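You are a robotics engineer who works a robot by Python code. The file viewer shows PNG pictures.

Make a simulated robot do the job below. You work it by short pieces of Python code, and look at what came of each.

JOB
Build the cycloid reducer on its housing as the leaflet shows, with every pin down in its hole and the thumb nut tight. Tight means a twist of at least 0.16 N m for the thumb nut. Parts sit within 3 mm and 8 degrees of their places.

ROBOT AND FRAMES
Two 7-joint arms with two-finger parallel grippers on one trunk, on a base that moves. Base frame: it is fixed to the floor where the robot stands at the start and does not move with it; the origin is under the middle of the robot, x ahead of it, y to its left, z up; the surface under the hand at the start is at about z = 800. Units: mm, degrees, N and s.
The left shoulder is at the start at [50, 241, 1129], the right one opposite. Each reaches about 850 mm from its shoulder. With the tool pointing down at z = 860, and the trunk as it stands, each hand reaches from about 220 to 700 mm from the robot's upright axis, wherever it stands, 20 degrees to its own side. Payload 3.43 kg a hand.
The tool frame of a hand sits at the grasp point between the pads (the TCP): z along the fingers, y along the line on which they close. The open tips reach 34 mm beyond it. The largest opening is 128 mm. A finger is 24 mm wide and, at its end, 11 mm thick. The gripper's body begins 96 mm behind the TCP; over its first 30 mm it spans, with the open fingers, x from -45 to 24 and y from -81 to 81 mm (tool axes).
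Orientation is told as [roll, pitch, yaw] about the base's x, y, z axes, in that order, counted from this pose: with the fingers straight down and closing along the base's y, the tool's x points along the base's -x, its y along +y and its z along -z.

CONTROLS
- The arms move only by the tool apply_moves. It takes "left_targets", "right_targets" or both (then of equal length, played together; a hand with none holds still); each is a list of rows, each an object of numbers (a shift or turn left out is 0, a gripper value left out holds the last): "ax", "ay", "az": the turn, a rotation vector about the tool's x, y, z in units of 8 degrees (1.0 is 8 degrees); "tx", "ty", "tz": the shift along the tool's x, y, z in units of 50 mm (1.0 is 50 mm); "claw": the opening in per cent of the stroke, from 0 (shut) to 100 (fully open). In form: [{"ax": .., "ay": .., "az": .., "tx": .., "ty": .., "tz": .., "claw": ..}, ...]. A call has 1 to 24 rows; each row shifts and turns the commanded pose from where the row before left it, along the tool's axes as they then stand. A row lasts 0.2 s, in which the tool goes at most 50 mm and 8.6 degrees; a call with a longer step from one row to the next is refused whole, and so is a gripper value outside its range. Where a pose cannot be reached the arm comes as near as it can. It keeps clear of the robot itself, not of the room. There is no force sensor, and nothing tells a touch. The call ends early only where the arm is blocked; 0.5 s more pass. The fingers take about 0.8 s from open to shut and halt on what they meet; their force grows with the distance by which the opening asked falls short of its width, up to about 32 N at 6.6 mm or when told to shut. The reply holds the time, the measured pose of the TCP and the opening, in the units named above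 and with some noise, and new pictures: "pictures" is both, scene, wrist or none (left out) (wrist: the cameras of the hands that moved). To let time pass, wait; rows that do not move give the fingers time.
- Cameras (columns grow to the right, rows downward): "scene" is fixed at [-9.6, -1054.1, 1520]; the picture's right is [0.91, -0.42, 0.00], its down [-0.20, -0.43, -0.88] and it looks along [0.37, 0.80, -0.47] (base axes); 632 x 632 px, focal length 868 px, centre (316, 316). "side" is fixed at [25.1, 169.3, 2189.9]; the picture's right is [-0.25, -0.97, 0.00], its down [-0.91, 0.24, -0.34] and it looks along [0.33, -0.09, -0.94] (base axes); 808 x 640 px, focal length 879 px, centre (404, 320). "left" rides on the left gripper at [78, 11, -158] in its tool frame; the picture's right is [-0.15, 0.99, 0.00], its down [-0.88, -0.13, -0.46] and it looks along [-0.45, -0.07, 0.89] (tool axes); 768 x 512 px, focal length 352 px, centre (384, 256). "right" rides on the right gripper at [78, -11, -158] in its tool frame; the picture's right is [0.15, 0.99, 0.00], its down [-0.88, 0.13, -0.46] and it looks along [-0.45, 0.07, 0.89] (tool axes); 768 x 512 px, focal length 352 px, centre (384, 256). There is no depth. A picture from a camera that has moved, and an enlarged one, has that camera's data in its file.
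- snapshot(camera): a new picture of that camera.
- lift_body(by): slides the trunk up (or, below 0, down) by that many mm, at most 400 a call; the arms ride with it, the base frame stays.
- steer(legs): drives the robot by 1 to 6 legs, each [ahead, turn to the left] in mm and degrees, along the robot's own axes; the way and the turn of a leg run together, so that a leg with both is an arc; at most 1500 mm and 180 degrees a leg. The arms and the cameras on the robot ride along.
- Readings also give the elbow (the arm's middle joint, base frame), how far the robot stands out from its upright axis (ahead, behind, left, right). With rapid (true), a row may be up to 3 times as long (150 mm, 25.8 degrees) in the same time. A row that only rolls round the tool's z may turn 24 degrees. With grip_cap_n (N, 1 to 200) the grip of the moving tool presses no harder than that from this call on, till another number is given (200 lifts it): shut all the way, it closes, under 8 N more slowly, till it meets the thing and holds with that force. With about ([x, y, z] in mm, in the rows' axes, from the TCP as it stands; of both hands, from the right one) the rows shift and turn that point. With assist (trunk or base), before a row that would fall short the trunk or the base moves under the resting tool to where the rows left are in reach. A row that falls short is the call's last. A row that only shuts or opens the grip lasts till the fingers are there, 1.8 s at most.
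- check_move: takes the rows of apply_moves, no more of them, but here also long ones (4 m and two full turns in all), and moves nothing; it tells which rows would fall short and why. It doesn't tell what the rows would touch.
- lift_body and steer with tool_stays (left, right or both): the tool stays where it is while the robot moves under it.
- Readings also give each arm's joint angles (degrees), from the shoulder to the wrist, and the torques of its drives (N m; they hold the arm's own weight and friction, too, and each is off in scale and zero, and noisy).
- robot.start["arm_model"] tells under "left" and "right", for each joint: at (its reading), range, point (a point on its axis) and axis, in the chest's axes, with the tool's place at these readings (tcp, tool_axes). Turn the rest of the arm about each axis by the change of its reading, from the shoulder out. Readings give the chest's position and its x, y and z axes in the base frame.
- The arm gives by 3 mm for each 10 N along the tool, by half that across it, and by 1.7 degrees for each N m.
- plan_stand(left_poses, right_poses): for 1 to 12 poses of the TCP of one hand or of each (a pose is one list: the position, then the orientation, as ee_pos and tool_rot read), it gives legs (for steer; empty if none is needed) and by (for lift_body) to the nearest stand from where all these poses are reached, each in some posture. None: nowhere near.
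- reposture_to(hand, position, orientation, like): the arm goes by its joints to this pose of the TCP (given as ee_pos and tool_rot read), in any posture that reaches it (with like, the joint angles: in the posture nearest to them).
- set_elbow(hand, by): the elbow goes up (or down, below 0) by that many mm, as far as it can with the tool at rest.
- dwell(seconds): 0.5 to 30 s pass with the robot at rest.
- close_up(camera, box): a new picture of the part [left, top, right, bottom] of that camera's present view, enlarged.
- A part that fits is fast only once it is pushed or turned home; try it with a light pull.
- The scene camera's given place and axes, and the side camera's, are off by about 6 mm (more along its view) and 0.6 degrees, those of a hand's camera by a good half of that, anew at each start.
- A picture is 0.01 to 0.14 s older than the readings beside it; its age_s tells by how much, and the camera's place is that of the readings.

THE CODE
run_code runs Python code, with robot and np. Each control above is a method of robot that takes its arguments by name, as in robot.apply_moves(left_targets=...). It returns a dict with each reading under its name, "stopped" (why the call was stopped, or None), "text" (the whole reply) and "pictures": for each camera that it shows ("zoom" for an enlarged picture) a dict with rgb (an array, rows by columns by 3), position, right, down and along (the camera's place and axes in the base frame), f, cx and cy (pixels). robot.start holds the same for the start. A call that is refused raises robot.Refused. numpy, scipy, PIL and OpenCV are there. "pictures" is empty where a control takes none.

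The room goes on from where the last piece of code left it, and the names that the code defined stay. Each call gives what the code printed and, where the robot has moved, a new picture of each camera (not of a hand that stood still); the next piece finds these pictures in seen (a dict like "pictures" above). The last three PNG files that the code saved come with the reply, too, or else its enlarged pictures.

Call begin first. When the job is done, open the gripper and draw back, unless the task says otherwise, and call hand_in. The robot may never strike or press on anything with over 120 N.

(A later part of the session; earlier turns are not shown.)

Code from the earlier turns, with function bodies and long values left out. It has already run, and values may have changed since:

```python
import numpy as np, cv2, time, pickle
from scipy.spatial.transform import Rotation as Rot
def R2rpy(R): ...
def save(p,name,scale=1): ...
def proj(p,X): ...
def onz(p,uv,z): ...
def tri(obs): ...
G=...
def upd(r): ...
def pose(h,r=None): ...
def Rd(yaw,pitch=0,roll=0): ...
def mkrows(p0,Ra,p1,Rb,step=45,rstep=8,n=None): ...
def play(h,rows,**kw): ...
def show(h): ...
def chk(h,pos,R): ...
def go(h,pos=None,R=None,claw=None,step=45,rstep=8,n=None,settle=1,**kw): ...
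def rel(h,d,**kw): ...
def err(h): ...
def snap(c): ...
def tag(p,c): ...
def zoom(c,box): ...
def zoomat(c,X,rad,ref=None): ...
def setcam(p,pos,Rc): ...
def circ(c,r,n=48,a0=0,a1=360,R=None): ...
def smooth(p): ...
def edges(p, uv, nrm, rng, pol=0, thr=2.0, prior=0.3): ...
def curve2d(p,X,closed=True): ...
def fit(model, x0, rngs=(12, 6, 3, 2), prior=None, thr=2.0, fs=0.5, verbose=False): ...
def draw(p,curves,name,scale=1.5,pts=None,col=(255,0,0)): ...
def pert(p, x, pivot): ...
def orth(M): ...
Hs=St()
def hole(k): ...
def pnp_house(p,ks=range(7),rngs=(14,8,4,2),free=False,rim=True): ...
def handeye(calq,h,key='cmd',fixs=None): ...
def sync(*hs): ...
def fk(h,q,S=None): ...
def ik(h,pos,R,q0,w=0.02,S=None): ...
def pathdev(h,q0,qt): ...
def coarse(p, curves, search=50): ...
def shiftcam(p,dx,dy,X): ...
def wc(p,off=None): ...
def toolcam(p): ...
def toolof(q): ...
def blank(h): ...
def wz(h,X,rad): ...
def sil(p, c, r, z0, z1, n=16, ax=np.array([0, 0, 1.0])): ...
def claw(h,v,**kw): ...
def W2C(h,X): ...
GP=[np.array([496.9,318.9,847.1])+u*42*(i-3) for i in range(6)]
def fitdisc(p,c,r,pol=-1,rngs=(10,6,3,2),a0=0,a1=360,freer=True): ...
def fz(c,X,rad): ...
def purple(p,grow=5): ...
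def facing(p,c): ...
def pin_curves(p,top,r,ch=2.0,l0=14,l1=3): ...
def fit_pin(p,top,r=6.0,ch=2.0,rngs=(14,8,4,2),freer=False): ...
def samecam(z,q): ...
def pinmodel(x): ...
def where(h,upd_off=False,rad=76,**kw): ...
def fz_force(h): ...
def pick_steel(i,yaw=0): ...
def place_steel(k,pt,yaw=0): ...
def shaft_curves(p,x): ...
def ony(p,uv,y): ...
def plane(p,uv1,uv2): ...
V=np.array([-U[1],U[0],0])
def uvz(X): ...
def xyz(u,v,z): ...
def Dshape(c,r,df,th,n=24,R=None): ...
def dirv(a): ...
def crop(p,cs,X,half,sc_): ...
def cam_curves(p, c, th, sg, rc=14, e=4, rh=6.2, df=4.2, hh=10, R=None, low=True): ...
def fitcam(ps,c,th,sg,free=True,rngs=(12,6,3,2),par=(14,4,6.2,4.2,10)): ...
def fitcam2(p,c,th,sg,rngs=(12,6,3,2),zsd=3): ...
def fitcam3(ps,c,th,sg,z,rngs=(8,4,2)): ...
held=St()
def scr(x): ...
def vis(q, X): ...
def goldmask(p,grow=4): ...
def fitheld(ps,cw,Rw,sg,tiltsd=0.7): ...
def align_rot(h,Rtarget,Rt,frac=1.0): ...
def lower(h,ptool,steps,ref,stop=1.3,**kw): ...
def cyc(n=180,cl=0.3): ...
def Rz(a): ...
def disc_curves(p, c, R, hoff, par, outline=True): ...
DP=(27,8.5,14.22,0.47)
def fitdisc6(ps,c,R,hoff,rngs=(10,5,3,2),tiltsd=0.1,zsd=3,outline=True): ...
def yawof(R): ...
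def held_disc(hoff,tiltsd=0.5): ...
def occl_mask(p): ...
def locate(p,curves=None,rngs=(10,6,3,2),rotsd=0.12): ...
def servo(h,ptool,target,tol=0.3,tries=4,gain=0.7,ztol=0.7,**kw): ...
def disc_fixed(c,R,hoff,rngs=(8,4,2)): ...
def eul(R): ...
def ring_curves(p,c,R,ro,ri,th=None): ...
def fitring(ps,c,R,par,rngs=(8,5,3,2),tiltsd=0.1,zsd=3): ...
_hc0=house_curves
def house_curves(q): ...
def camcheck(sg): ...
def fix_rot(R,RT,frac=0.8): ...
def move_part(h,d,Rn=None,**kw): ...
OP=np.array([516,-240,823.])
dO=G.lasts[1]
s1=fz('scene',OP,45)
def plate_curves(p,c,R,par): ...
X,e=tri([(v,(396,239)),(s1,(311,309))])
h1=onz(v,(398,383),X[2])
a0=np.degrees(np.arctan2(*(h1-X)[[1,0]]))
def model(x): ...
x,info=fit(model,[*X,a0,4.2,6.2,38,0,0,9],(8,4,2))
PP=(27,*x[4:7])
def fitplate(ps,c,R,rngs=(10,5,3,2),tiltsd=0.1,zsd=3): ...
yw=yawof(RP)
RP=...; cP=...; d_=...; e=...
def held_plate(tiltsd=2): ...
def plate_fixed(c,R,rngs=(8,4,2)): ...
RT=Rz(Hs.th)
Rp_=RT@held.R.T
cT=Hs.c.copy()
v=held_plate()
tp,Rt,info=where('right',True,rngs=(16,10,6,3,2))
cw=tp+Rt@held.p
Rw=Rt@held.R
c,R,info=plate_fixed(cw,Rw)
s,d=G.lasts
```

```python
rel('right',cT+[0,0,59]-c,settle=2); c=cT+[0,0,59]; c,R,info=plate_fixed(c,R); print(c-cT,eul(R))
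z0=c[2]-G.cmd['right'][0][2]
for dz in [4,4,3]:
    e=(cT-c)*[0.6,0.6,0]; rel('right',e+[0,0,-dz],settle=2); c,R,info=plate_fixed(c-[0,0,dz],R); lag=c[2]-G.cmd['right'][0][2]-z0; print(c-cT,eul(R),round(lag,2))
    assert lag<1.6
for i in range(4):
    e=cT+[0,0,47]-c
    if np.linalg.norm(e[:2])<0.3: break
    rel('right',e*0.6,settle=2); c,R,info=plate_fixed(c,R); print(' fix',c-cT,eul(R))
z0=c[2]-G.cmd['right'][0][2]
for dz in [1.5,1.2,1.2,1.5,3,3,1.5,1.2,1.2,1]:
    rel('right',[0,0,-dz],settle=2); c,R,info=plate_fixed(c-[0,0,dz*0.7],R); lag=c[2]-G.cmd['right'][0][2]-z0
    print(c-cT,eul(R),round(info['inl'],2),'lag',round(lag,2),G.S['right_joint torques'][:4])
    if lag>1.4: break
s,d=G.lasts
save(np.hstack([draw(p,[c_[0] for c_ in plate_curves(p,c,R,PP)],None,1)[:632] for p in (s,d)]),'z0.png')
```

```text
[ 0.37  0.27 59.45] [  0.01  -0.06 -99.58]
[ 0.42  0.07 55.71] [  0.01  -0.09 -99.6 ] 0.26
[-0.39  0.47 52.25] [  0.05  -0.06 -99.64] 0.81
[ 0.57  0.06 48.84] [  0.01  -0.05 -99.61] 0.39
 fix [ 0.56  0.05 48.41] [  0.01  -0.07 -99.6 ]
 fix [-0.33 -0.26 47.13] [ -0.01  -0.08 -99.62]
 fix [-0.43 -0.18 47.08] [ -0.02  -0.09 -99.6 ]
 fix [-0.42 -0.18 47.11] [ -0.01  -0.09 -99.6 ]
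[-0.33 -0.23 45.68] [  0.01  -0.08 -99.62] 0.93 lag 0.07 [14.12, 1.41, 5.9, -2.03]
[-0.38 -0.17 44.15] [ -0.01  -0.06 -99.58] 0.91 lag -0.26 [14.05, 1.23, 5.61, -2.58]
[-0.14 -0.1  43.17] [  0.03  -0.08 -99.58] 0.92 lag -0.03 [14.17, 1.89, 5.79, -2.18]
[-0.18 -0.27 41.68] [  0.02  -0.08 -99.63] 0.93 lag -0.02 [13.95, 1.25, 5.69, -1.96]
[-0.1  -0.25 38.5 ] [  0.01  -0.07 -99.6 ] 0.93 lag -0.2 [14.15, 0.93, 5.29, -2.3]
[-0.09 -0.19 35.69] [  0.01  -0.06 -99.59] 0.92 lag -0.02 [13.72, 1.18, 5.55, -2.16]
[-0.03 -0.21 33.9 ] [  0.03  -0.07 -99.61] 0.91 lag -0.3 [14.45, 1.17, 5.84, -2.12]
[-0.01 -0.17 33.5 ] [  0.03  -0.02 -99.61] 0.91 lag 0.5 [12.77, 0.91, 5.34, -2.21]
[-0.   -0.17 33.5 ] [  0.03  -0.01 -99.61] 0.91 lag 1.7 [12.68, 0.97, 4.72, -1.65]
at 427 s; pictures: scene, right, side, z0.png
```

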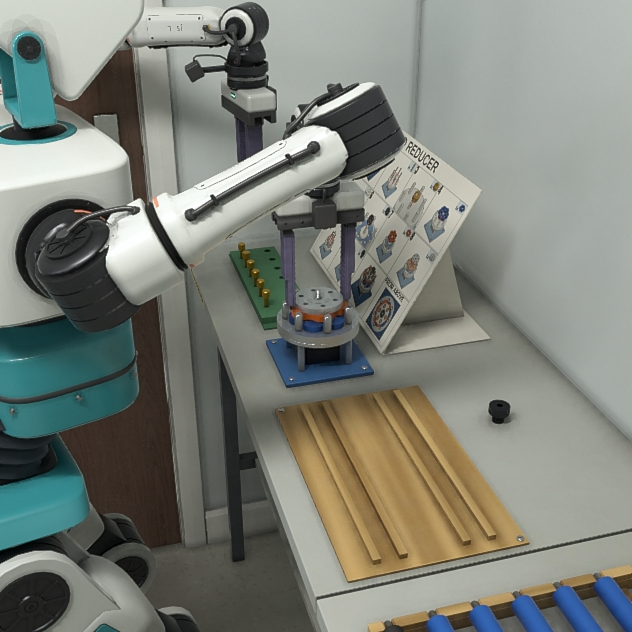

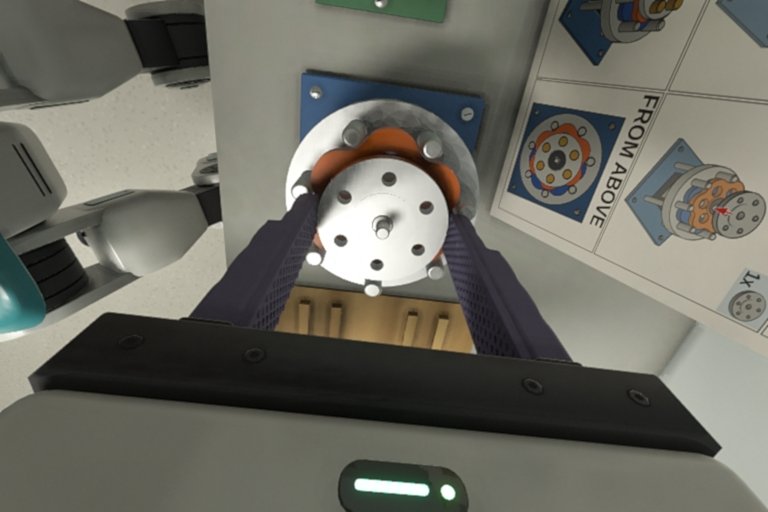

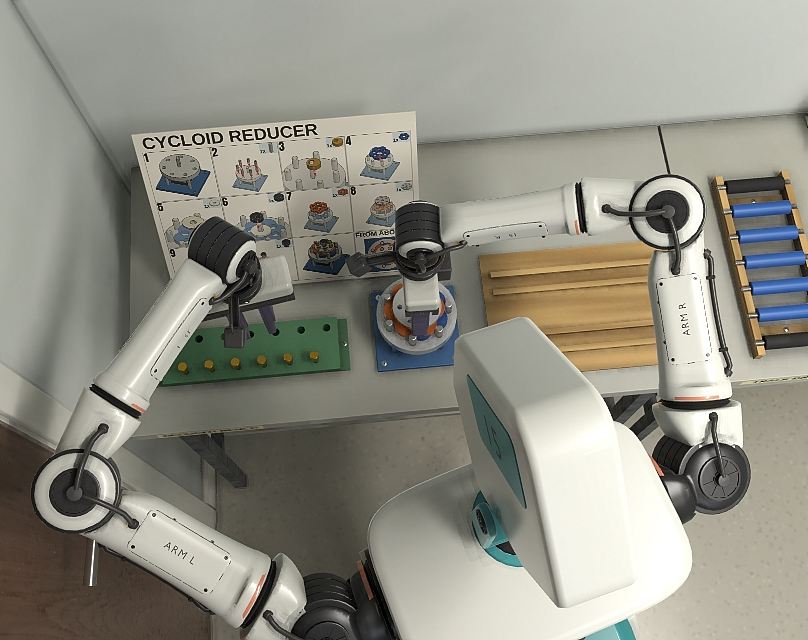

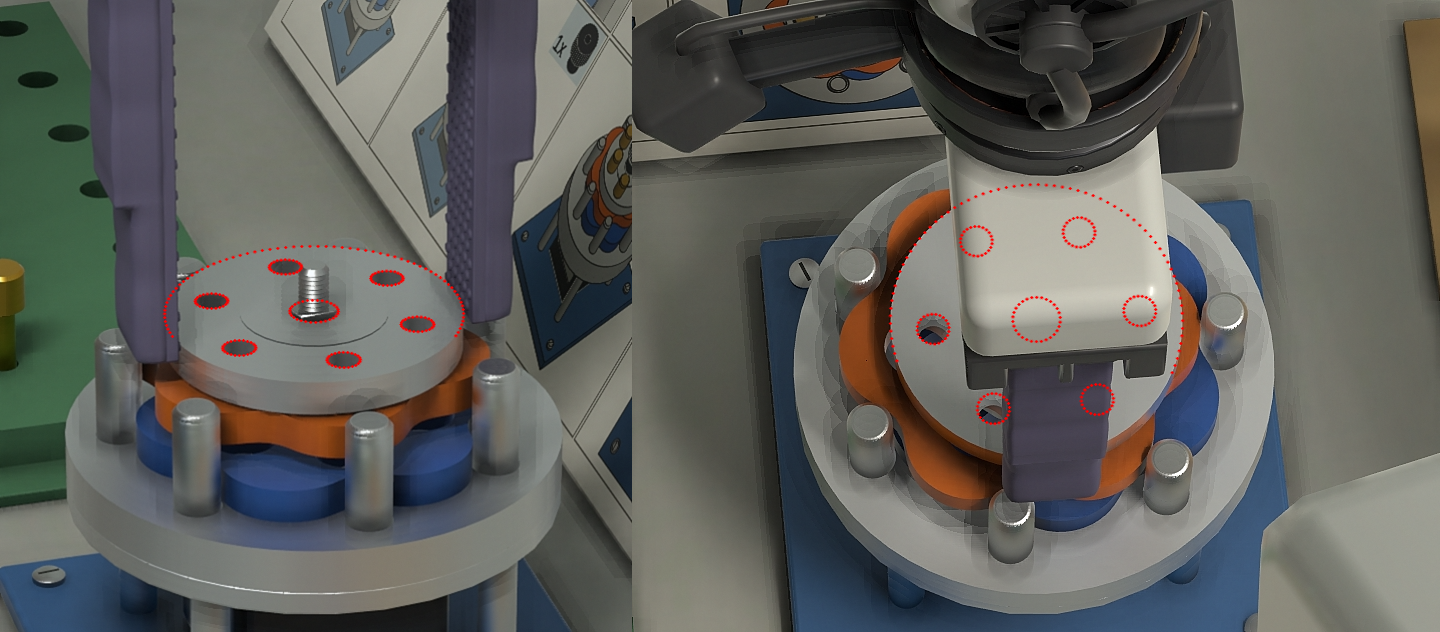

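```python
rel('right',[0,0,1.6]); print(claw('right',66)); rel('right',[0,0,20],step=7); rel('right',[0,0,70]); held.outline=None
go('right',[520,-270,1110],Rd(-30),claw=35)
r=upd(robot.set_elbow(hand='right',by=50)); print(G.S['right_elbow'])
c,R,info=plate_fixed(c,R); print('plate',c-cT,eul(R),info['inl']); Hs.plate=(c,R)
r=upd(robot.set_elbow(hand='left',by=70)); print(G.S['left_elbow'],uvz(np.array(G.S['left_elbow'])),G.S['left_joint angles'],err('left'))
def ev(): return round(float(np.array(G.S['left_elbow'])@V))
go('left',[490,100,1030],Rd(0),settle=2)
Hs.gfilled=set()
def ghole(k): return Hs.plate[0]+Hs.plate[1]@(27*dirv(60*k))
def house_curves(q):
    out=_hc0(q)
    c,R=Hs.orange; out+=disc_curves(q,c,R,30,DP)[7:]
    cs=plate_curves(q,*Hs.plate,PP)
    out+=[cs[k] for k in range(6) if k not in Hs.gfilled]+[cs[7]]
    for k in Hs.gfilled: out.append((circ(ghole(k)+[0,0,11],7,30),True,0))
    return out
tp,Rt,info=where('left',True,rngs=(16,10,6,3,2)); print(G.off,info['inl'],info['n'],R2rpy(Rt))
im=draw(G.lastq,[c_[0] for c_ in house_curves(G.lastq)],None,1)
go('left',W2C('left',[GP[0][0],GP[0][1],985]),Rd(10),claw=20); print(ev())
go('left',W2C('left',[GP[0][0],GP[0][1],895]),settle=2); print(ev()); show('left')
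v=wz('left',GP[0],20); s=fz('scene',GP[0]-[0,0,15],30)
save(np.hstack([im[:,130:650],draw(v,[circ(GP[0]-[0,0,1],7,30)],None,1)[:,130:650],draw(s,[circ(GP[0]-[0,0,h_],7,30) for h_ in (0,12)],None,1)[60:572,60:572]]),'z0.png')
```

```text
84.0
[278.8, -443.1, 1295.8]
plate [ 0.01 -0.18 33.3 ] [ -0.01   0.   -99.61] 0.9658848614072495
[238.2, 427.5, 1320.1] [ 163.57  461.24 1320.1 ] [137.5, 33.2, -130.4, 95.6, -52.4, 79.1, -142.4] (array([ 0.7, -0.7, -0.8]), array([0.1, 0. , 0. ]))
{'left': array([ 1.71, -0.62,  1.53]), 'right': array([-0.54, -1.02, -3.2 ])} 0.9170437405731523 663 [ 0.01 -0.1   0.33]
441
453
left t 439.1 pos [473.8, 195.0, 891.1] rot [0.1, -0.2, 9.8] open 25.6 q [117.9, 27.7, -126.4, 102.8, -69.0, 64.3, -114.7] chest [44.1, 2.2, 1131.2]
at 439 s; pictures: scene, right, left, side, z0.png
```

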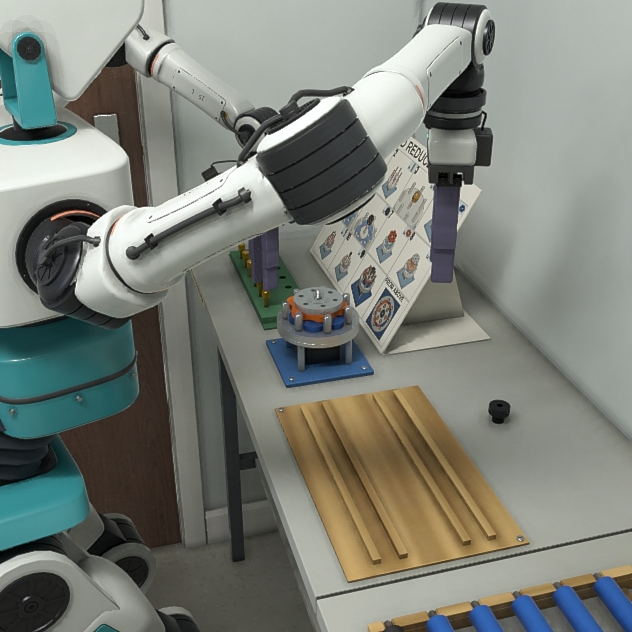

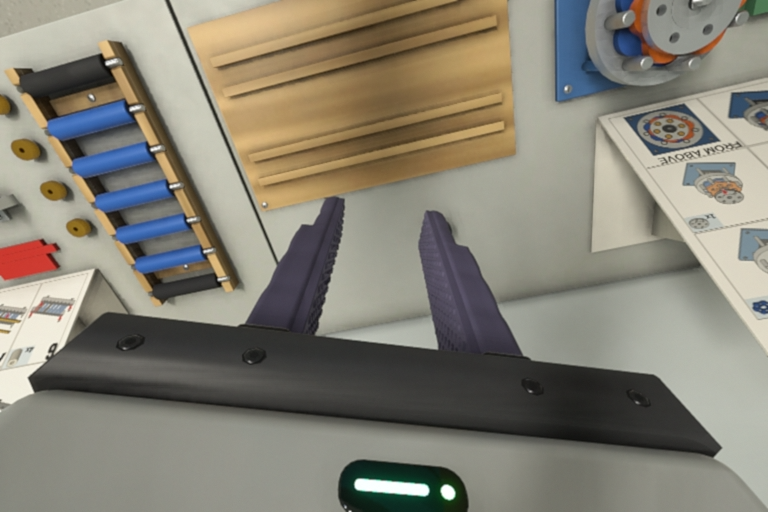

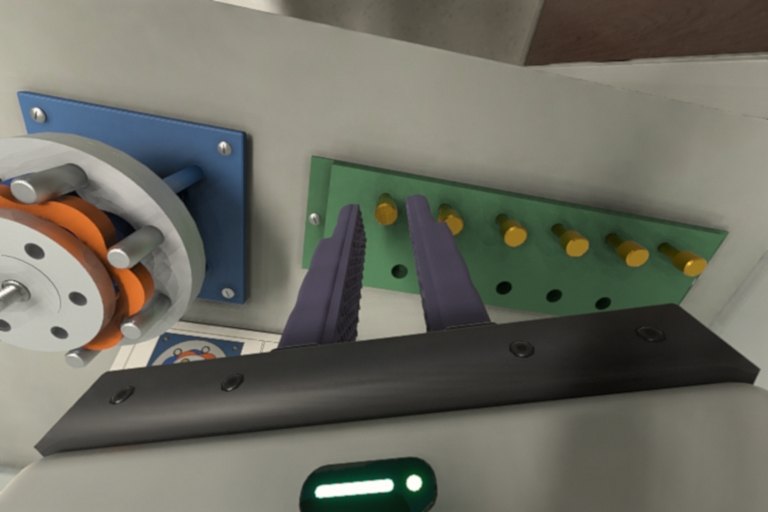

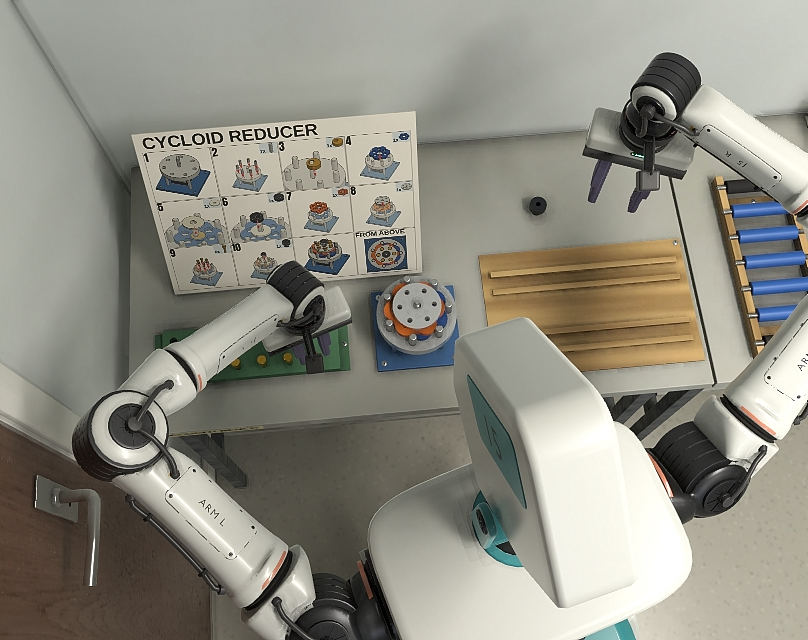

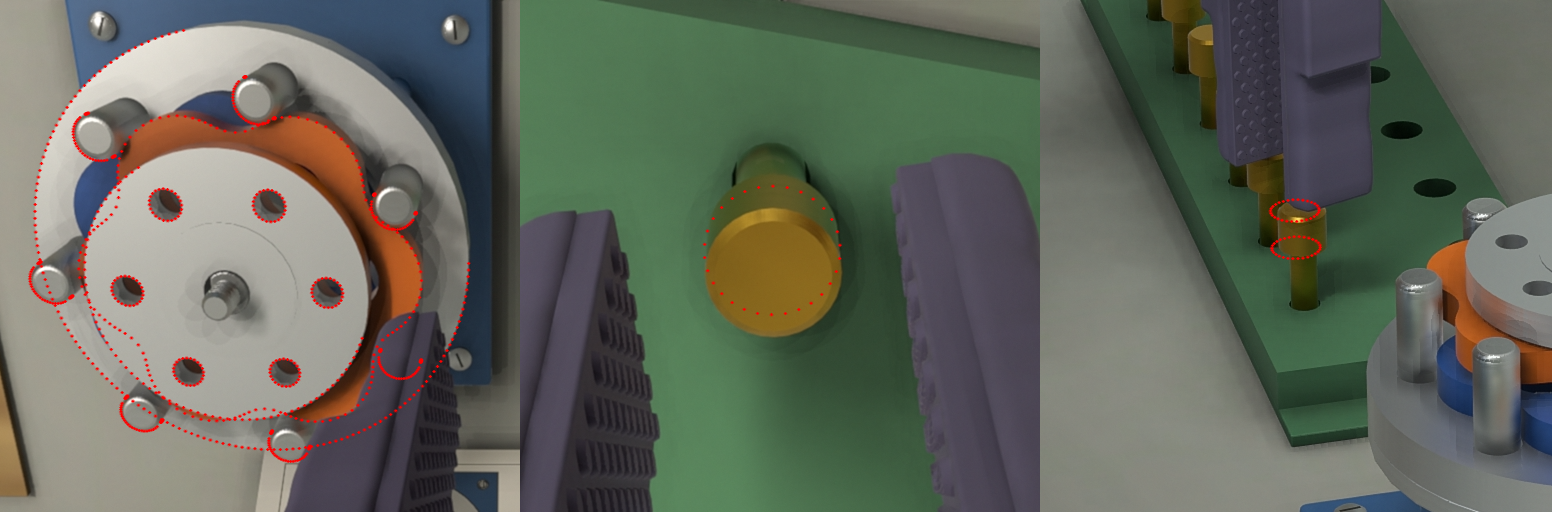

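```python
def head_curves(p,top,r=7.0):
    a=facing(p,top); return [(circ(top-[0,0,1],r,36,a+95,a+265),False,0),(circ(top-[0,0,1],r,16,a-70,a+70),False,0)]
def fit_head(p,c,rngs=(10,5,3,2),zsd=1.0):
    p['mask']=purple(p,3)
    def model(x): return [(p,*c_) for c_ in head_curves(p,x)[:1]]+[(p,X,False,0) for X in sil(p,x,7,-6,-2,5)]
    return fit(model,c,rngs,prior=lambda x:[(x[2]-c[2])/zsd])
def find_head(p,c):
    R_,G_,B_=smooth(p); m=((R_>G_*1.15)&(G_>B_*1.8)&(R_>90)).astype(np.uint8)
    m=cv2.morphologyEx(m,cv2.MORPH_OPEN,np.ones((15,15),np.uint8))
    n,lab,st,ce=cv2.connectedComponentsWithStats(m); uv=proj(p,c)
    ks=[k for k in range(1,n) if st[k,4]>3000]; k=min(ks,key=lambda k:np.linalg.norm(ce[k]-uv))
    return onz(p,ce[k]+.5,c[2]-1)+[0,0,1]
def pick_gold(i,yaw=10,approach=True):
    h='left'; c=GP[i].copy()+[1.5,0,0]
    if approach:
        p=G.cmd[h][0]
        if p[2]<1000: go(h,[p[0],p[1],1005])
        go(h,W2C(h,[c[0],min(c[1],200),1005]),Rd(yaw)); 
        for y in np.arange(250,c[1]+49,50):
            go(h,W2C(h,[c[0],min(y,c[1]),1000])); 
            if ev()>492: upd(robot.set_elbow(hand='left',by=30)); print('  raised elbow',ev())
            assert ev()<505
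        go(h,W2C(h,[c[0],c[1],945])); assert ev()<510
        go(h,W2C(h,[c[0],c[1],895]),settle=2); assert ev()<515
    v=wz(h,c,20); c0=find_head(v,c); c1,info=fit_head(v,c0); print('gold',i,'seen',c1-c,round(info['inl'],2),'elbow v',ev(),'q7',G.S['left_joint angles'][6])
    if info['inl']<0.7 or np.linalg.norm(c1-c)>6:
        draw(v,[head_curves(v,c1)[0][0]],'bad.png'); raise RuntimeError('pin fit')
    go(h,W2C(h,c1+[0,0,25.2]),step=12,settle=2)
    for t in range(3):
        v=wz(h,c1,20); c2,info=fit_head(v,c1); tp,Rt=toolof(v); d=Rt.T@(c2-tp); print('  in tool',d,round(info['inl'],2))
        e=d-[0,-0.25,25.2]
        if abs(e[1])<0.45 and abs(e[0])<1 and abs(e[2])<1 or t==2: break
        rel(h,Rt@e*0.7,settle=2)
    o=claw(h,0); print('  opening',o)
    if not 11.5<o<14.2: raise RuntimeError('grip')
    rel(h,[0,0,18],step=6); rel(h,[0,0,115])
    held.hand='left'; held.outline=None
    held.top=np.array([d[0],-0.25,d[2]]); held.ax=Rt.T@np.array([0,0,1.])
GL=43.0; GH=12.0
def gpin_curves(p,top,ax,L=None,Hh=None):
    L=L or GL; Hh=Hh or GH
    e1=np.cross([0,1,0],ax) if abs(ax[1])<0.9 else np.cross([1,0,0],ax); e1/=np.linalg.norm(e1); R=np.array([e1,np.cross(ax,e1),ax]).T
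    v_=R.T@(p['position']-top); a=np.degrees(np.arctan2(v_[1],v_[0]))
    own=p['cam']=='left'
    out=[(circ(top-ax,7,20,a+120,a+240,R),False,0),(circ(top-(Hh-0.3)*ax,7,20,a-60,a+60,R),False,0),(circ(top-(L-1)*ax,4,16,a-70,a+70,R),False,0)]
    out+=[(X,False,0) for X in sil(p,top,4,-L+2,-(Hh+16) if own else -(Hh+4),10,ax)]
    return out
pick_gold(0,approach=False)
k=3; yaw=-9.6; Rn=Rd(yaw); Hk=ghole(k); tip=held.top-held.ax*GL
go('left',W2C('left',Hk+[0,0,35])-Rn@tip,Rn); go('left',W2C('left',Hk+[0,0,10])-Rn@tip,Rn,settle=2); show('left')
tp,Rt,info=where('left',True); print(G.off,info['inl'],R2rpy(Rt)); q=G.lastq
zl=samecam(wz('left',Hk+[0,0,25],22),q); s=fz('scene',Hk+[0,0,25],30)
top=tp+Rt@held.top; ax=Rt@held.ax
save(np.hstack([draw(zl,[c_[0] for c_ in gpin_curves(zl,top,ax)]+[circ(Hk,4.17,24)],None,1),draw(s,[c_[0] for c_ in gpin_curves(s,top,ax)]+[circ(Hk,4.17,24)],None,2)[376:888,300:1000]]),'z0.png')
```

```text
gold 0 seen [0.75 0.18 0.57] 0.98 elbow v 453 q7 -114.7
  in tool [ 1.16  0.03 24.16] 1.0
  in tool [ 0.12 -0.85 25.73] 1.0
  in tool [-6.12 -1.28 40.11] 0.65
  opening 12.5
left t 447.3 pos [492.4, 47.2, 1001.4] rot [0.0, 0.1, -9.5] open 12.5 q [120.6, 6.4, -110.7, 82.7, -57.1, 79.4, -128.8] chest [44.8, 2.6, 1130.1]
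{'left': array([ 2.33, -1.41,  1.33]), 'right': array([-0.54, -1.02, -3.2 ])} 0.8405545927209706 [-0.   -0.05 -9.18]
at 447 s; pictures: scene, left, side, z0.png
```

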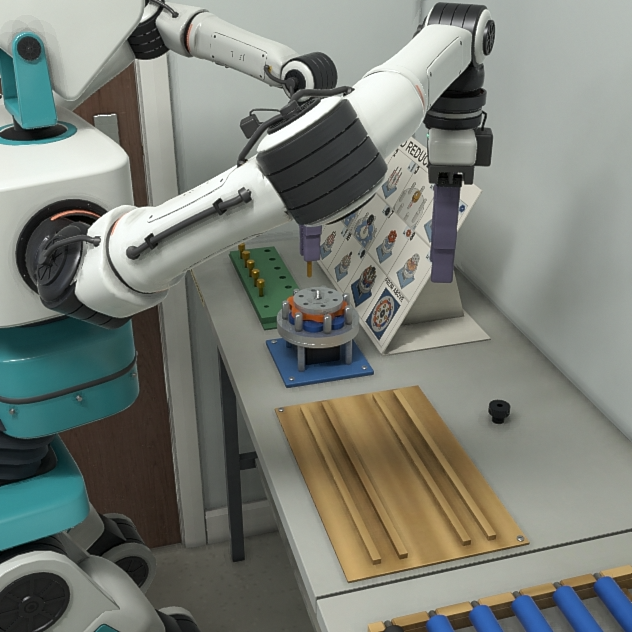

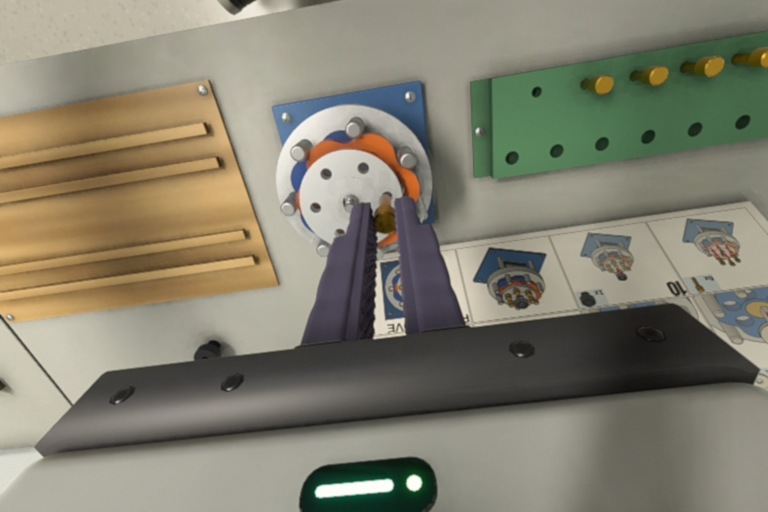

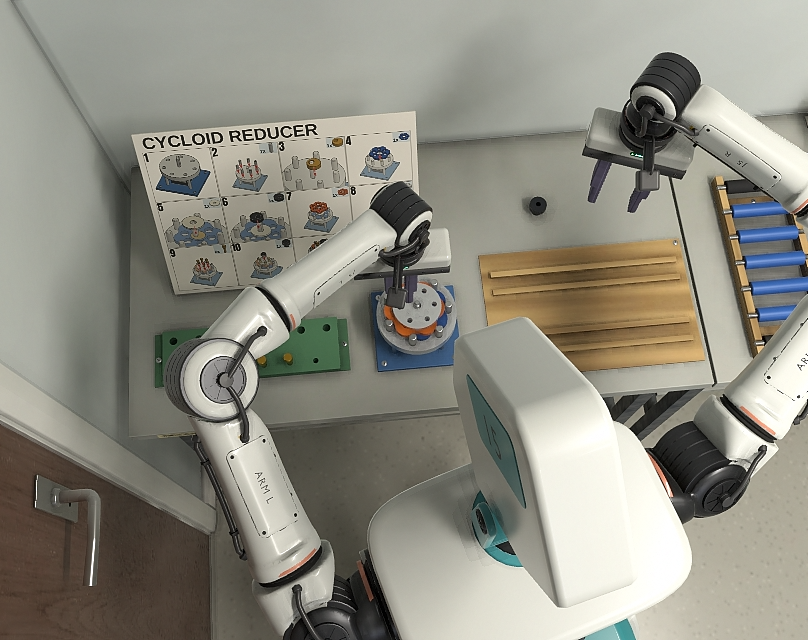

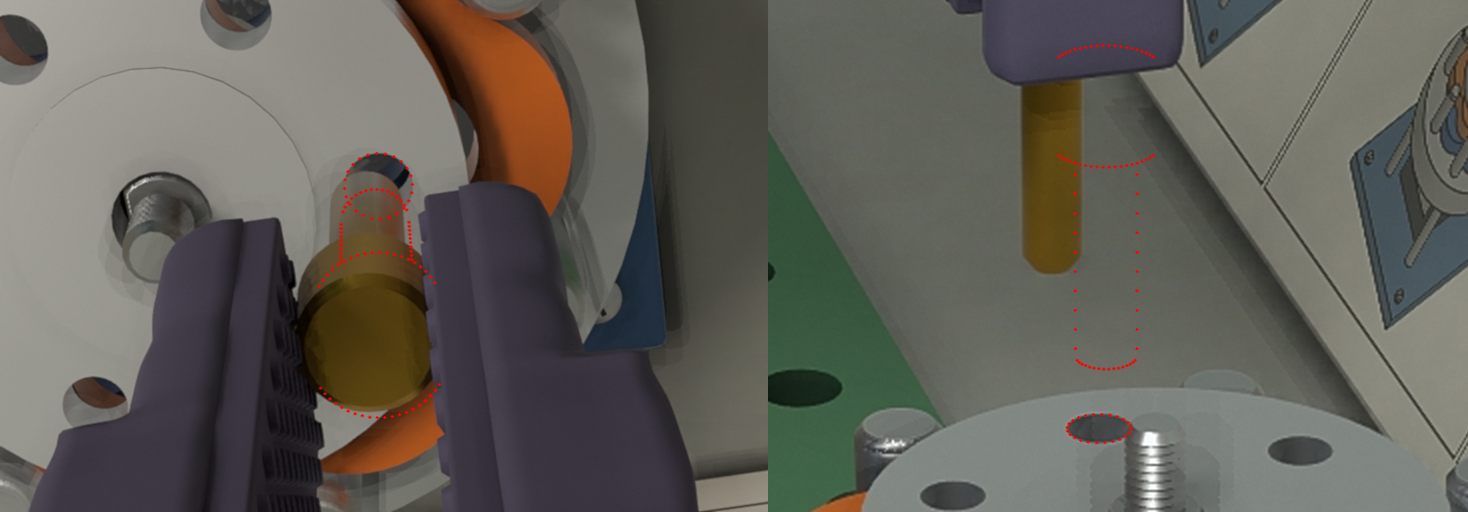

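```python
held.top=np.array([0.1,-0.25,25.5])
def fit_gpin(ps,top,ax,free=False,rngs=(10,6,3,2)):
    for p in ps: p['mask']=purple(p,3)
    def ps_(x):
        a=ax+np.array([x[3],x[4],0])*np.pi/180; return x[:3],a/np.linalg.norm(a)
    def model(x): return [(p,*c_) for p in ps for c_ in gpin_curves(p,*ps_(x),*(x[5:7] if free else []))]
    x,info=fit(model,[*top,0,0]+([GL,GH] if free else []),rngs,prior=lambda x:np.r_[x[3:5]/1.0,(x[:3]-top)/2],fs=0.4,thr=1.2)
    return (*ps_(x),x,info)
tip=held.top-held.ax*GL
go('left',W2C('left',Hk+[0,0,8])-Rn@tip,Rn,settle=2)
tp,Rt,info=where('left',True); q=G.lastq
zl=samecam(wz('left',Hk+[0,0,25],22),q); s=fz('scene',Hk+[0,0,25],30)
top0=tp+Rt@held.top; ax0=Rt@held.ax
top,ax,x,info=fit_gpin([zl,s],top0,ax0,True); print(top-top0,x[3:],info['inl'],'tip',top-ax*x[5]-Hk,'in tool',Rt.T@(top-tp))
save(np.hstack([draw(zl,[c_[0] for c_ in gpin_curves(zl,top,ax,*x[5:7])]+[circ(Hk,4.17,24)],None,1),draw(s,[c_[0] for c_ in gpin_curves(s,top,ax,*x[5:7])]+[circ(Hk,4.17,24)],None,2)[376:888,300:1000]]),'z0.png')
```

```text
[-0.88  0.21 -0.05] [-0.13  0.06 42.28 12.17] 0.7766990291262136 tip [-1.72  0.57  8.37] in tool [ 1.   -0.18 25.55]
at 448 s; pictures: scene, left, side, z0.png
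```

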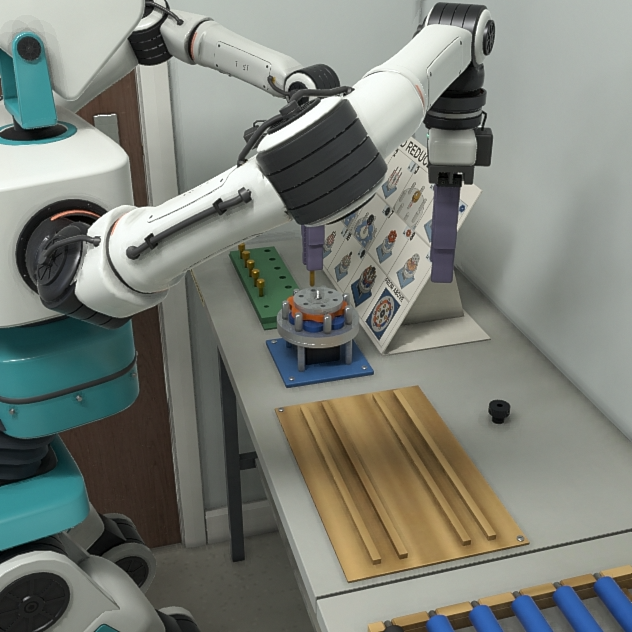

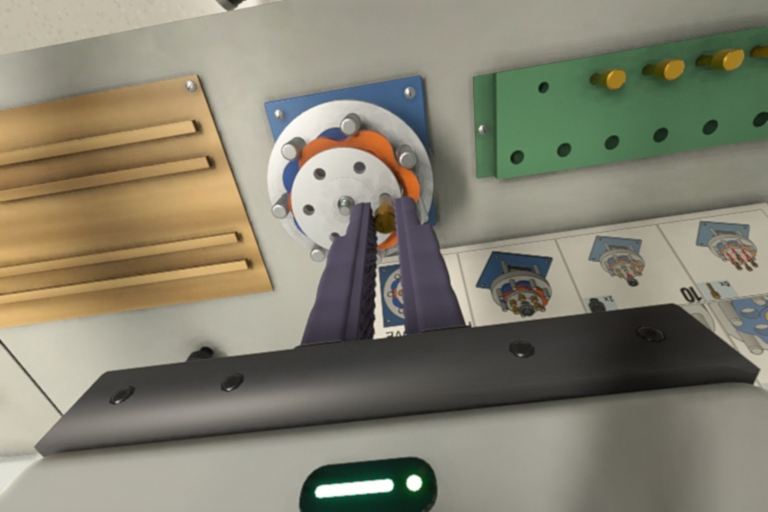

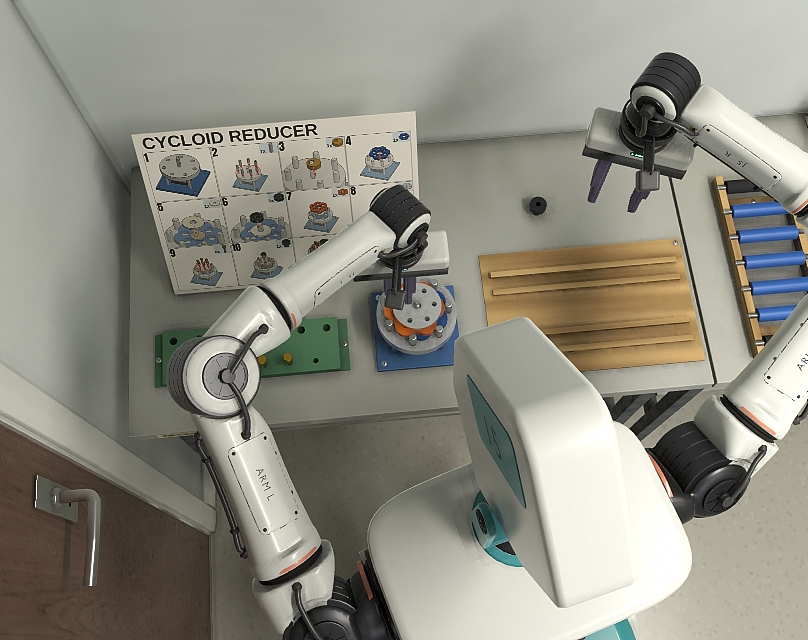

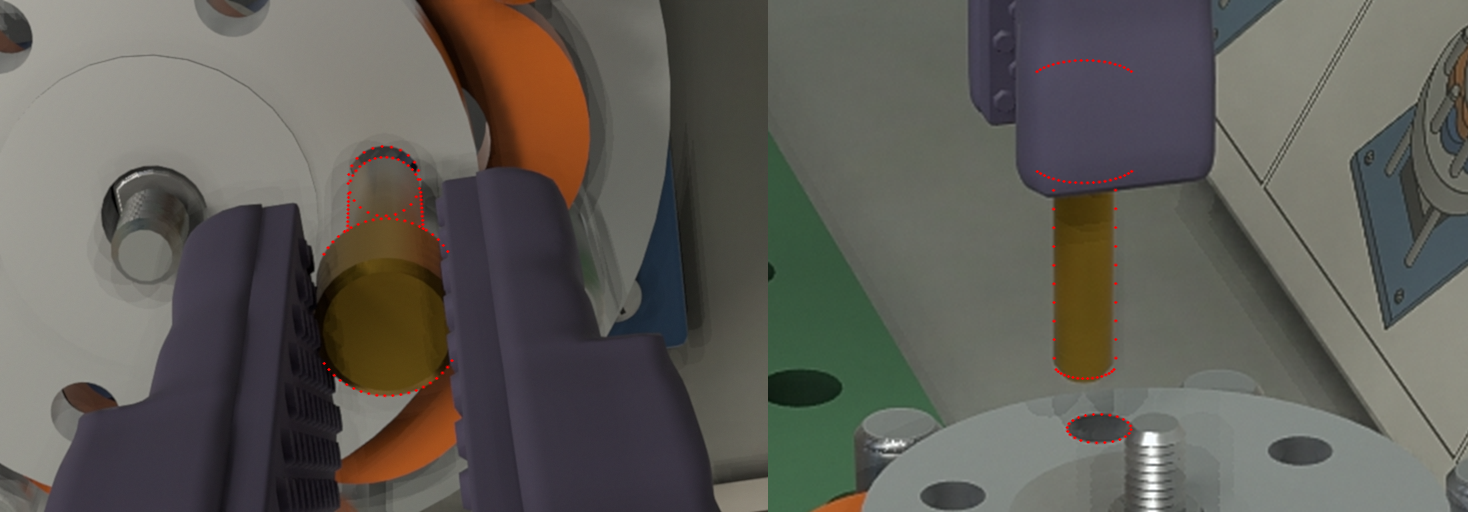

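```python
GL=42.4; GH=12.1
def insert_gold(k,top,ax,tp,Rt):
    h='left'; Hk=ghole(k)
    held.top=Rt.T@(top-tp); held.ax=Rt.T@ax; tip=held.top-held.ax*43
    rel(h,Hk+[0,0,2.5]-(tp+Rt@tip),settle=2)
    servo(h,tip,Hk+[0,0,2.5],tol=0.4,tries=5)
    ref=toolcam(zoomat(h,[0,0,35],20,toolcam(blank(h))))
    ok,b,lag=lower(h,tip,[3,3,4,3,5,5,3.5,3.5,2.5,1.5,1.2,1.2],Hk,stop=1.6)
    now=toolcam(zoomat(h,[0,0,35],20,toolcam(blank(h)))); s=fz('scene',Hs.c+[0,0,35],45)
    G.cmp=np.hstack([ref['rgb'][:,200:560],now['rgb'][:,200:560],s['rgb'][60:572]]); save(G.cmp,'z0.png')
    if b[2]>-29.8: raise RuntimeError('stuck early')
    rel(h,[0,0,max(lag[2]-0.5,0)]); print('  open',claw(h,14.2)); rel(h,[0,0,25],step=8); rel(h,[0,0,30]); Hs.gfilled.add(k)
insert_gold(3,top,ax,tp,Rt)
s=fz('scene',Hs.c+[0,0,35],45); save(np.hstack([G.cmp[:,:720],draw(s,[circ(ghole(3)+[0,0,z_],7,24) for z_ in (0,11)],None,1)[60:572]]),'z0.png')
```

```text
servo err [-0.45  0.12  0.15] 0.86 tilt [-0.01 -0.01 -9.11]
  servo err [-0.35  0.16 -0.24] 0.86 tilt [-0.02 -0.03 -9.13]
  at [ 0.23 -0.13 -0.5 ] lag [-0.07  0.01 -0.24] 0.87 [13.1, 1.6, 4.89, -2.93]
  at [ 0.24 -0.16 -3.8 ] lag [-0.08 -0.03 -0.54] 0.87 [13.06, 2.0, 5.01, -2.6]
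  at [ 0.33 -0.23 -6.87] lag [-0.03 -0.07  0.39] 0.87 [12.66, 2.15, 4.95, -2.73]
  at [-0.31  0.17 -9.9 ] lag [-0.64  0.32  0.35] 0.8 [12.53, 1.69, 5.03, -3.24]
  at [ -0.12   0.22 -15.05] lag [-0.37  0.33  0.21] 0.79 [12.88, 1.83, 5.02, -2.63]
  at [ -0.26   0.24 -20.69] lag [-0.47  0.36 -0.44] 0.8 [13.16, 1.58, 5.04, -2.5]
  at [ -0.27   0.05 -23.54] lag [-0.53  0.17  0.22] 0.8 [12.77, 1.88, 5.0, -2.32]
  at [ -0.31   0.14 -27.04] lag [-0.6   0.26  0.22] 0.81 [12.64, 1.58, 4.87, -3.07]
  at [ -0.03   0.19 -29.85] lag [-0.34  0.28 -0.09] 0.82 [12.96, 1.55, 5.02, -2.49]
  at [  0.03   0.22 -31.23] lag [-0.3   0.32  0.03] 0.83 [12.76, 1.34, 4.85, -2.52]
  at [  0.04   0.17 -31.4 ] lag [-0.3   0.3   1.06] 0.83 [12.12, 1.81, 4.41, -2.32]
  at [  0.06   0.27 -31.67] lag [-0.29  0.39  1.99] 0.83 [10.87, 1.65, 4.29, -1.73]
  open 18.1
at 462 s; pictures: scene, left, side, z0.png
```

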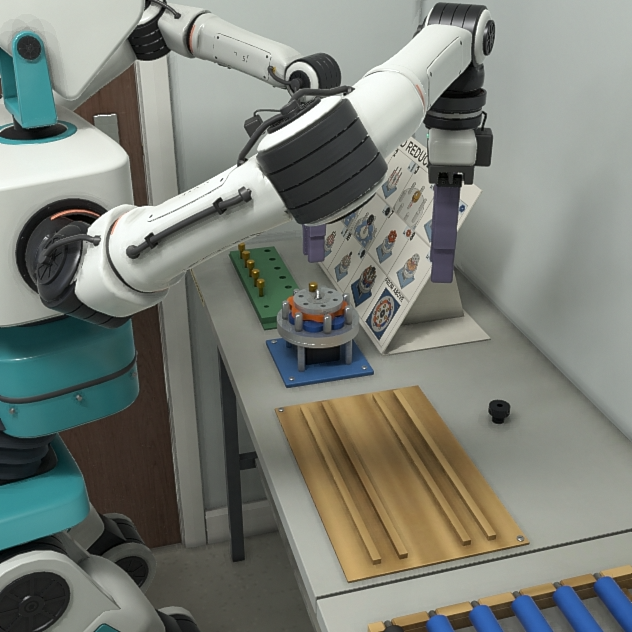

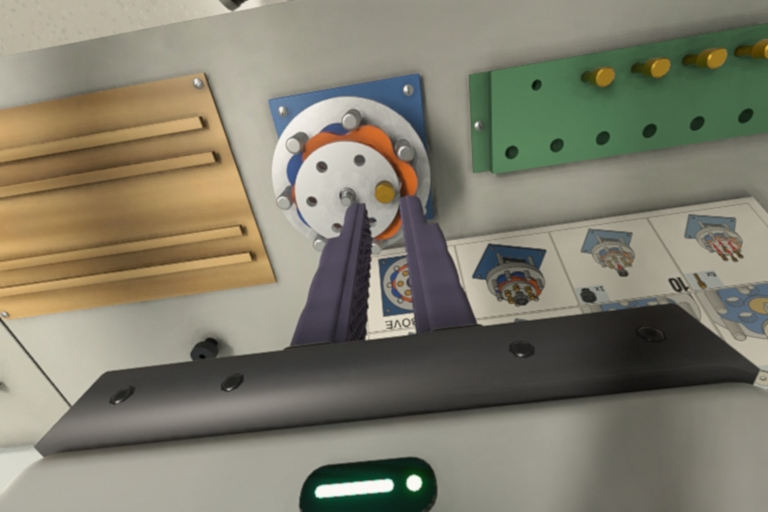

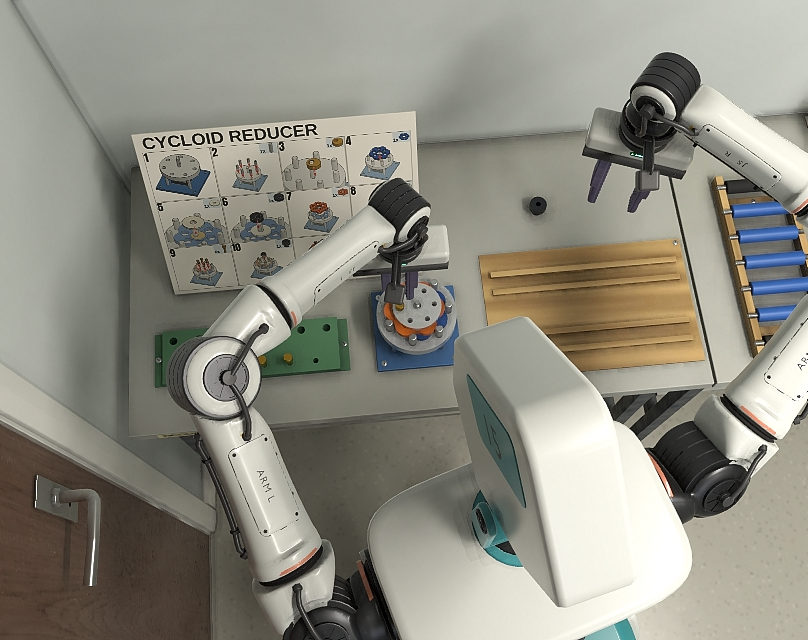

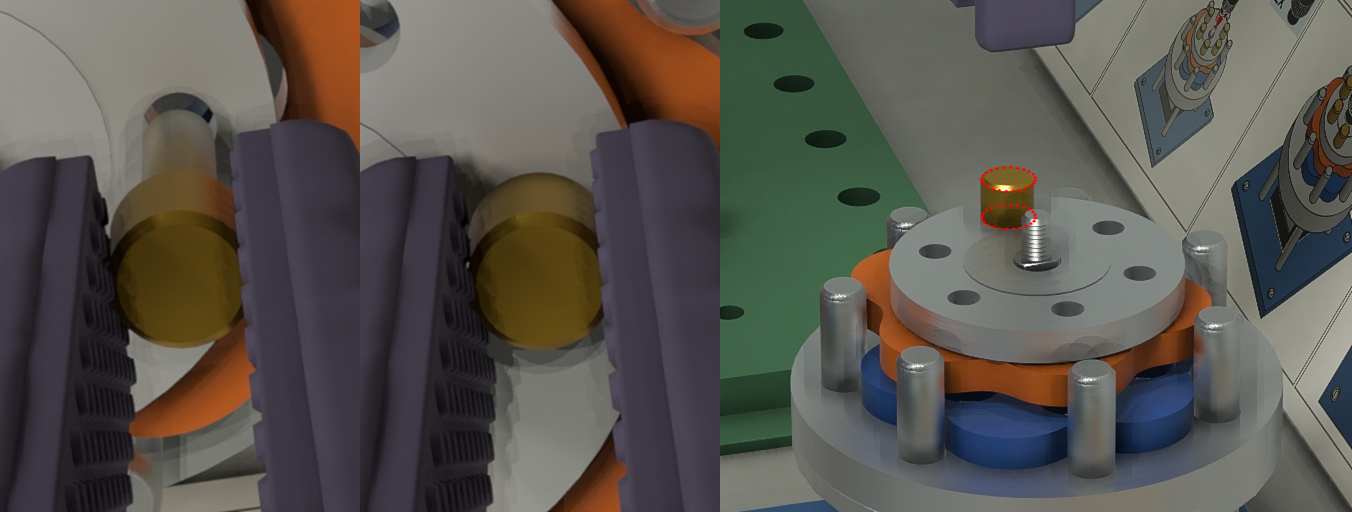

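```python
def fit_head(p,c,rngs=(12,6,3,2)):
    p['mask']=purple(p,3)
    def model(x):
        t=np.array([x[0],x[1],c[2]]); return [(p,*c_) for c_ in head_curves(p,t,x[2])[:1]]+[(p,X,False,0) for X in sil(p,t,x[2],-6,-2,5)]
    x,info=fit(model,[c[0],c[1],7.0],rngs,prior=lambda x:[(x[2]-7)/0.02]); G.lastr=x[2]
    return np.array([x[0],x[1],c[2]]),info
for g in GP: g[2]=847.4
def place_gold(k,yaw):
    h='left'; Rn=Rd(yaw)
    c,R,info=plate_fixed(*Hs.plate,rngs=(4,2)); print(' plate',c-Hs.c,eul(R),round(info['inl'],2))
    if info['inl']>0.7 and np.linalg.norm(c-Hs.plate[0])<0.8: Hs.plate=(np.array([c[0],c[1],Hs.plate[0][2]]),Rz(yawof(R)))
    Hk=ghole(k); tip=held.top-held.ax*43
    p=G.cmd[h][0]
    if p[1]>260: go(h,[480,250,1010]); assert ev()<505
    go(h,[480,150,1015],Rd(yaw*0.6))
    go(h,W2C(h,Hk+[0,0,35])-Rn@tip,Rn); where(h,True,rngs=(16,10,6,3,2))
    go(h,W2C(h,Hk+[0,0,18])-Rn@tip,Rn,settle=2)
    tp,Rt,info=where(h,True); q=G.lastq
    top0=tp+Rt@held.top; ax0=Rt@held.ax
    zl=samecam(wz(h,top0-[0,0,22],22),q); s=fz('scene',top0-[0,0,25],30)
    top,ax,x,info=fit_gpin([zl,s],top0,ax0,rngs=(14,10,6,3,2)); print(' fit',top-top0,x[3:],round(info['inl'],2),'tip',top-ax*43-Hk)
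    G.fitim=np.hstack([draw(zl,[c_[0] for c_ in gpin_curves(zl,top,ax)],None,1)[:,200:560],draw(s,[c_[0] for c_ in gpin_curves(s,top,ax)],None,2)[376:888,450:810]])
    if info['inl']<0.6 or np.linalg.norm(top-top0)>3: save(G.fitim,'bad.png'); raise RuntimeError('held pin fit')
    insert_gold(k,top,ax,tp,Rt)
outs=[]
for i,k,yaw in [(1,2,110.4),(2,4,50.4)]:
    pick_gold(i); place_gold(k,yaw); outs.append(np.hstack([G.fitim,G.cmp[:,720:]]))
save(np.vstack(outs),'z0.png')
```

```text
gold 1 seen [-0.05 -1.33  0.  ] 0.98 elbow v 480 q7 -120.3
  in tool [-0.57  0.08 25.2 ] 0.5
  opening 12.6
 plate [-0.02 -0.18 33.31] [ -0.03  -0.03 -98.88] 0.93
 fit [ 0.5  -1.2   0.48] [0.95 0.24] 0.88 tip [-0.19 -0.61 18.8 ]
  servo err [0.42 0.67 0.37] 0.81 tilt [  0.06  -0.16 110.34]
  servo err [-0.04 -0.48  0.3 ] 0.83 tilt [  0.    -0.15 110.37]
  servo err [-0.95  0.02 -0.59] 0.81 tilt [  0.02  -0.13 110.37]
  servo err [-0.46  0.99 -0.45] 0.81 tilt [  0.    -0.16 110.37]
  servo err [-0.  -0.4 -0.4] 0.82 tilt [ -0.01  -0.15 110.37]
  at [-0.    0.48 -0.22] lag [ 0.01  0.06 -0.11] 0.82 [12.78, 3.17, 3.58, -3.88]
  at [-0.12  0.41 -3.5 ] lag [-0.13  0.02 -0.4 ] 0.82 [13.12, 3.34, 3.41, -4.14]
  at [ 0.    0.3  -7.93] lag [-0.   -0.11 -0.83] 0.81 [13.05, 3.07, 3.45, -4.05]
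  at [ -0.01   0.25 -10.62] lag [-0.03 -0.17 -0.52] 0.82 [12.69, 2.95, 3.55, -4.16]
  at [ -0.15   0.28 -15.1 ] lag [-0.21 -0.13 -0.  ] 0.82 [12.61, 3.5, 3.37, -3.85]
  at [ -0.2    0.26 -20.49] lag [-0.28 -0.13 -0.39] 0.81 [13.37, 3.15, 3.49, -3.81]
  at [ -0.74   0.32 -24.46] lag [-0.76 -0.12 -0.86] 0.82 [13.18, 3.75, 3.6, -3.72]
  at [ -0.86   0.6  -27.79] lag [-0.87  0.18 -0.68] 0.76 [13.33, 3.22, 3.48, -3.54]
  at [ -0.94   0.58 -29.97] lag [-1.    0.15 -0.36] 0.76 [13.08, 3.37, 3.52, -3.85]
  at [ -0.85   0.65 -30.89] lag [-0.99  0.21  0.21] 0.76 [12.03, 2.56, 3.39, -3.9]
  at [ -0.66   0.68 -31.14] lag [-0.82  0.18  1.16] 0.7 [11.03, 2.63, 2.92, -3.05]
  at [ -0.55   0.67 -31.14] lag [-0.75  0.19  2.36] 0.71 [10.45, 2.45, 2.69, -2.79]
  open 18.4
  raised elbow 477
gold 2 seen [-0.63 -1.03  0.  ] 0.96 elbow v 503 q7 -125.7
  in tool [ 0.16 -0.39 25.2 ] 0.91
  opening 12.6
 plate [-0.14 -0.22 33.3 ] [ -0.02  -0.03 -98.  ] 0.93
 fit [-0.38 -0.34  0.87] [-0.5   0.11] 0.82 tip [ 0.03 -0.9  18.05]
  servo err [-1.12 -0.89 -0.58] 0.88 tilt [-0.26 -0.3  50.57]
  servo err [0.75 0.55 0.26] 0.91 tilt [-0.28 -0.3  50.58]
  servo err [ 0.34 -0.31  0.36] 0.9 tilt [-0.29 -0.29 50.55]
  servo err [ 0.38 -0.37  0.44] 0.9 tilt [-0.27 -0.29 50.56]
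  servo err [-0.2   0.76 -0.58] 0.88 tilt [-0.27 -0.29 50.55]
  at [ 0.13 -0.43 -0.09] lag [-0.09  0.33 -0.17] 0.9 [12.14, 2.31, 4.59, -3.18]
  at [ 0.11 -0.25 -3.42] lag [-0.12  0.57 -0.5 ] 0.83 [12.37, 2.15, 4.75, -3.11]
  at [ 0.21 -0.3  -7.75] lag [-0.1   0.61 -0.83] 0.79 [11.98, 2.16, 4.57, -3.06]
  at [  0.26  -0.31 -10.51] lag [-0.06  0.56 -0.6 ] 0.8 [12.08, 2.14, 4.59, -3.06]
  at [  0.35   0.15 -15.27] lag [-0.13  1.07 -0.35] 0.63 [11.71, 3.03, 4.7, -2.88]
  at [  0.3    0.12 -20.87] lag [-0.14  1.1  -0.96] 0.62 [12.23, 2.06, 4.71, -2.82]
  at [  0.2   -0.24 -23.74] lag [ 0.05  0.39 -0.32] 0.7 [12.31, 2.25, 4.77, -2.89]
  at [  0.27  -0.03 -27.18] lag [-0.27  0.92 -0.27] 0.66 [12.45, 2.36, 4.58, -2.78]
  at [  0.31  -0.1  -29.49] lag [ 0.12  0.56 -0.07] 0.74 [11.92, 2.46, 4.77, -2.92]
  at [  0.33  -0.15 -31.  ] lag [ 0.09  0.48 -0.08] 0.73 [11.89, 1.86, 4.46, -2.9]
  at [  0.3   -0.06 -31.03] lag [0.19 0.52 1.09] 0.68 [11.37, 1.96, 4.16, -2.63]
  at [  0.28  -0.05 -31.06] lag [0.07 0.55 2.26] 0.69 [10.53, 2.11, 3.69, -2.22]
  open 18.6
at 522 s; pictures: scene, left, side, z0.png
```

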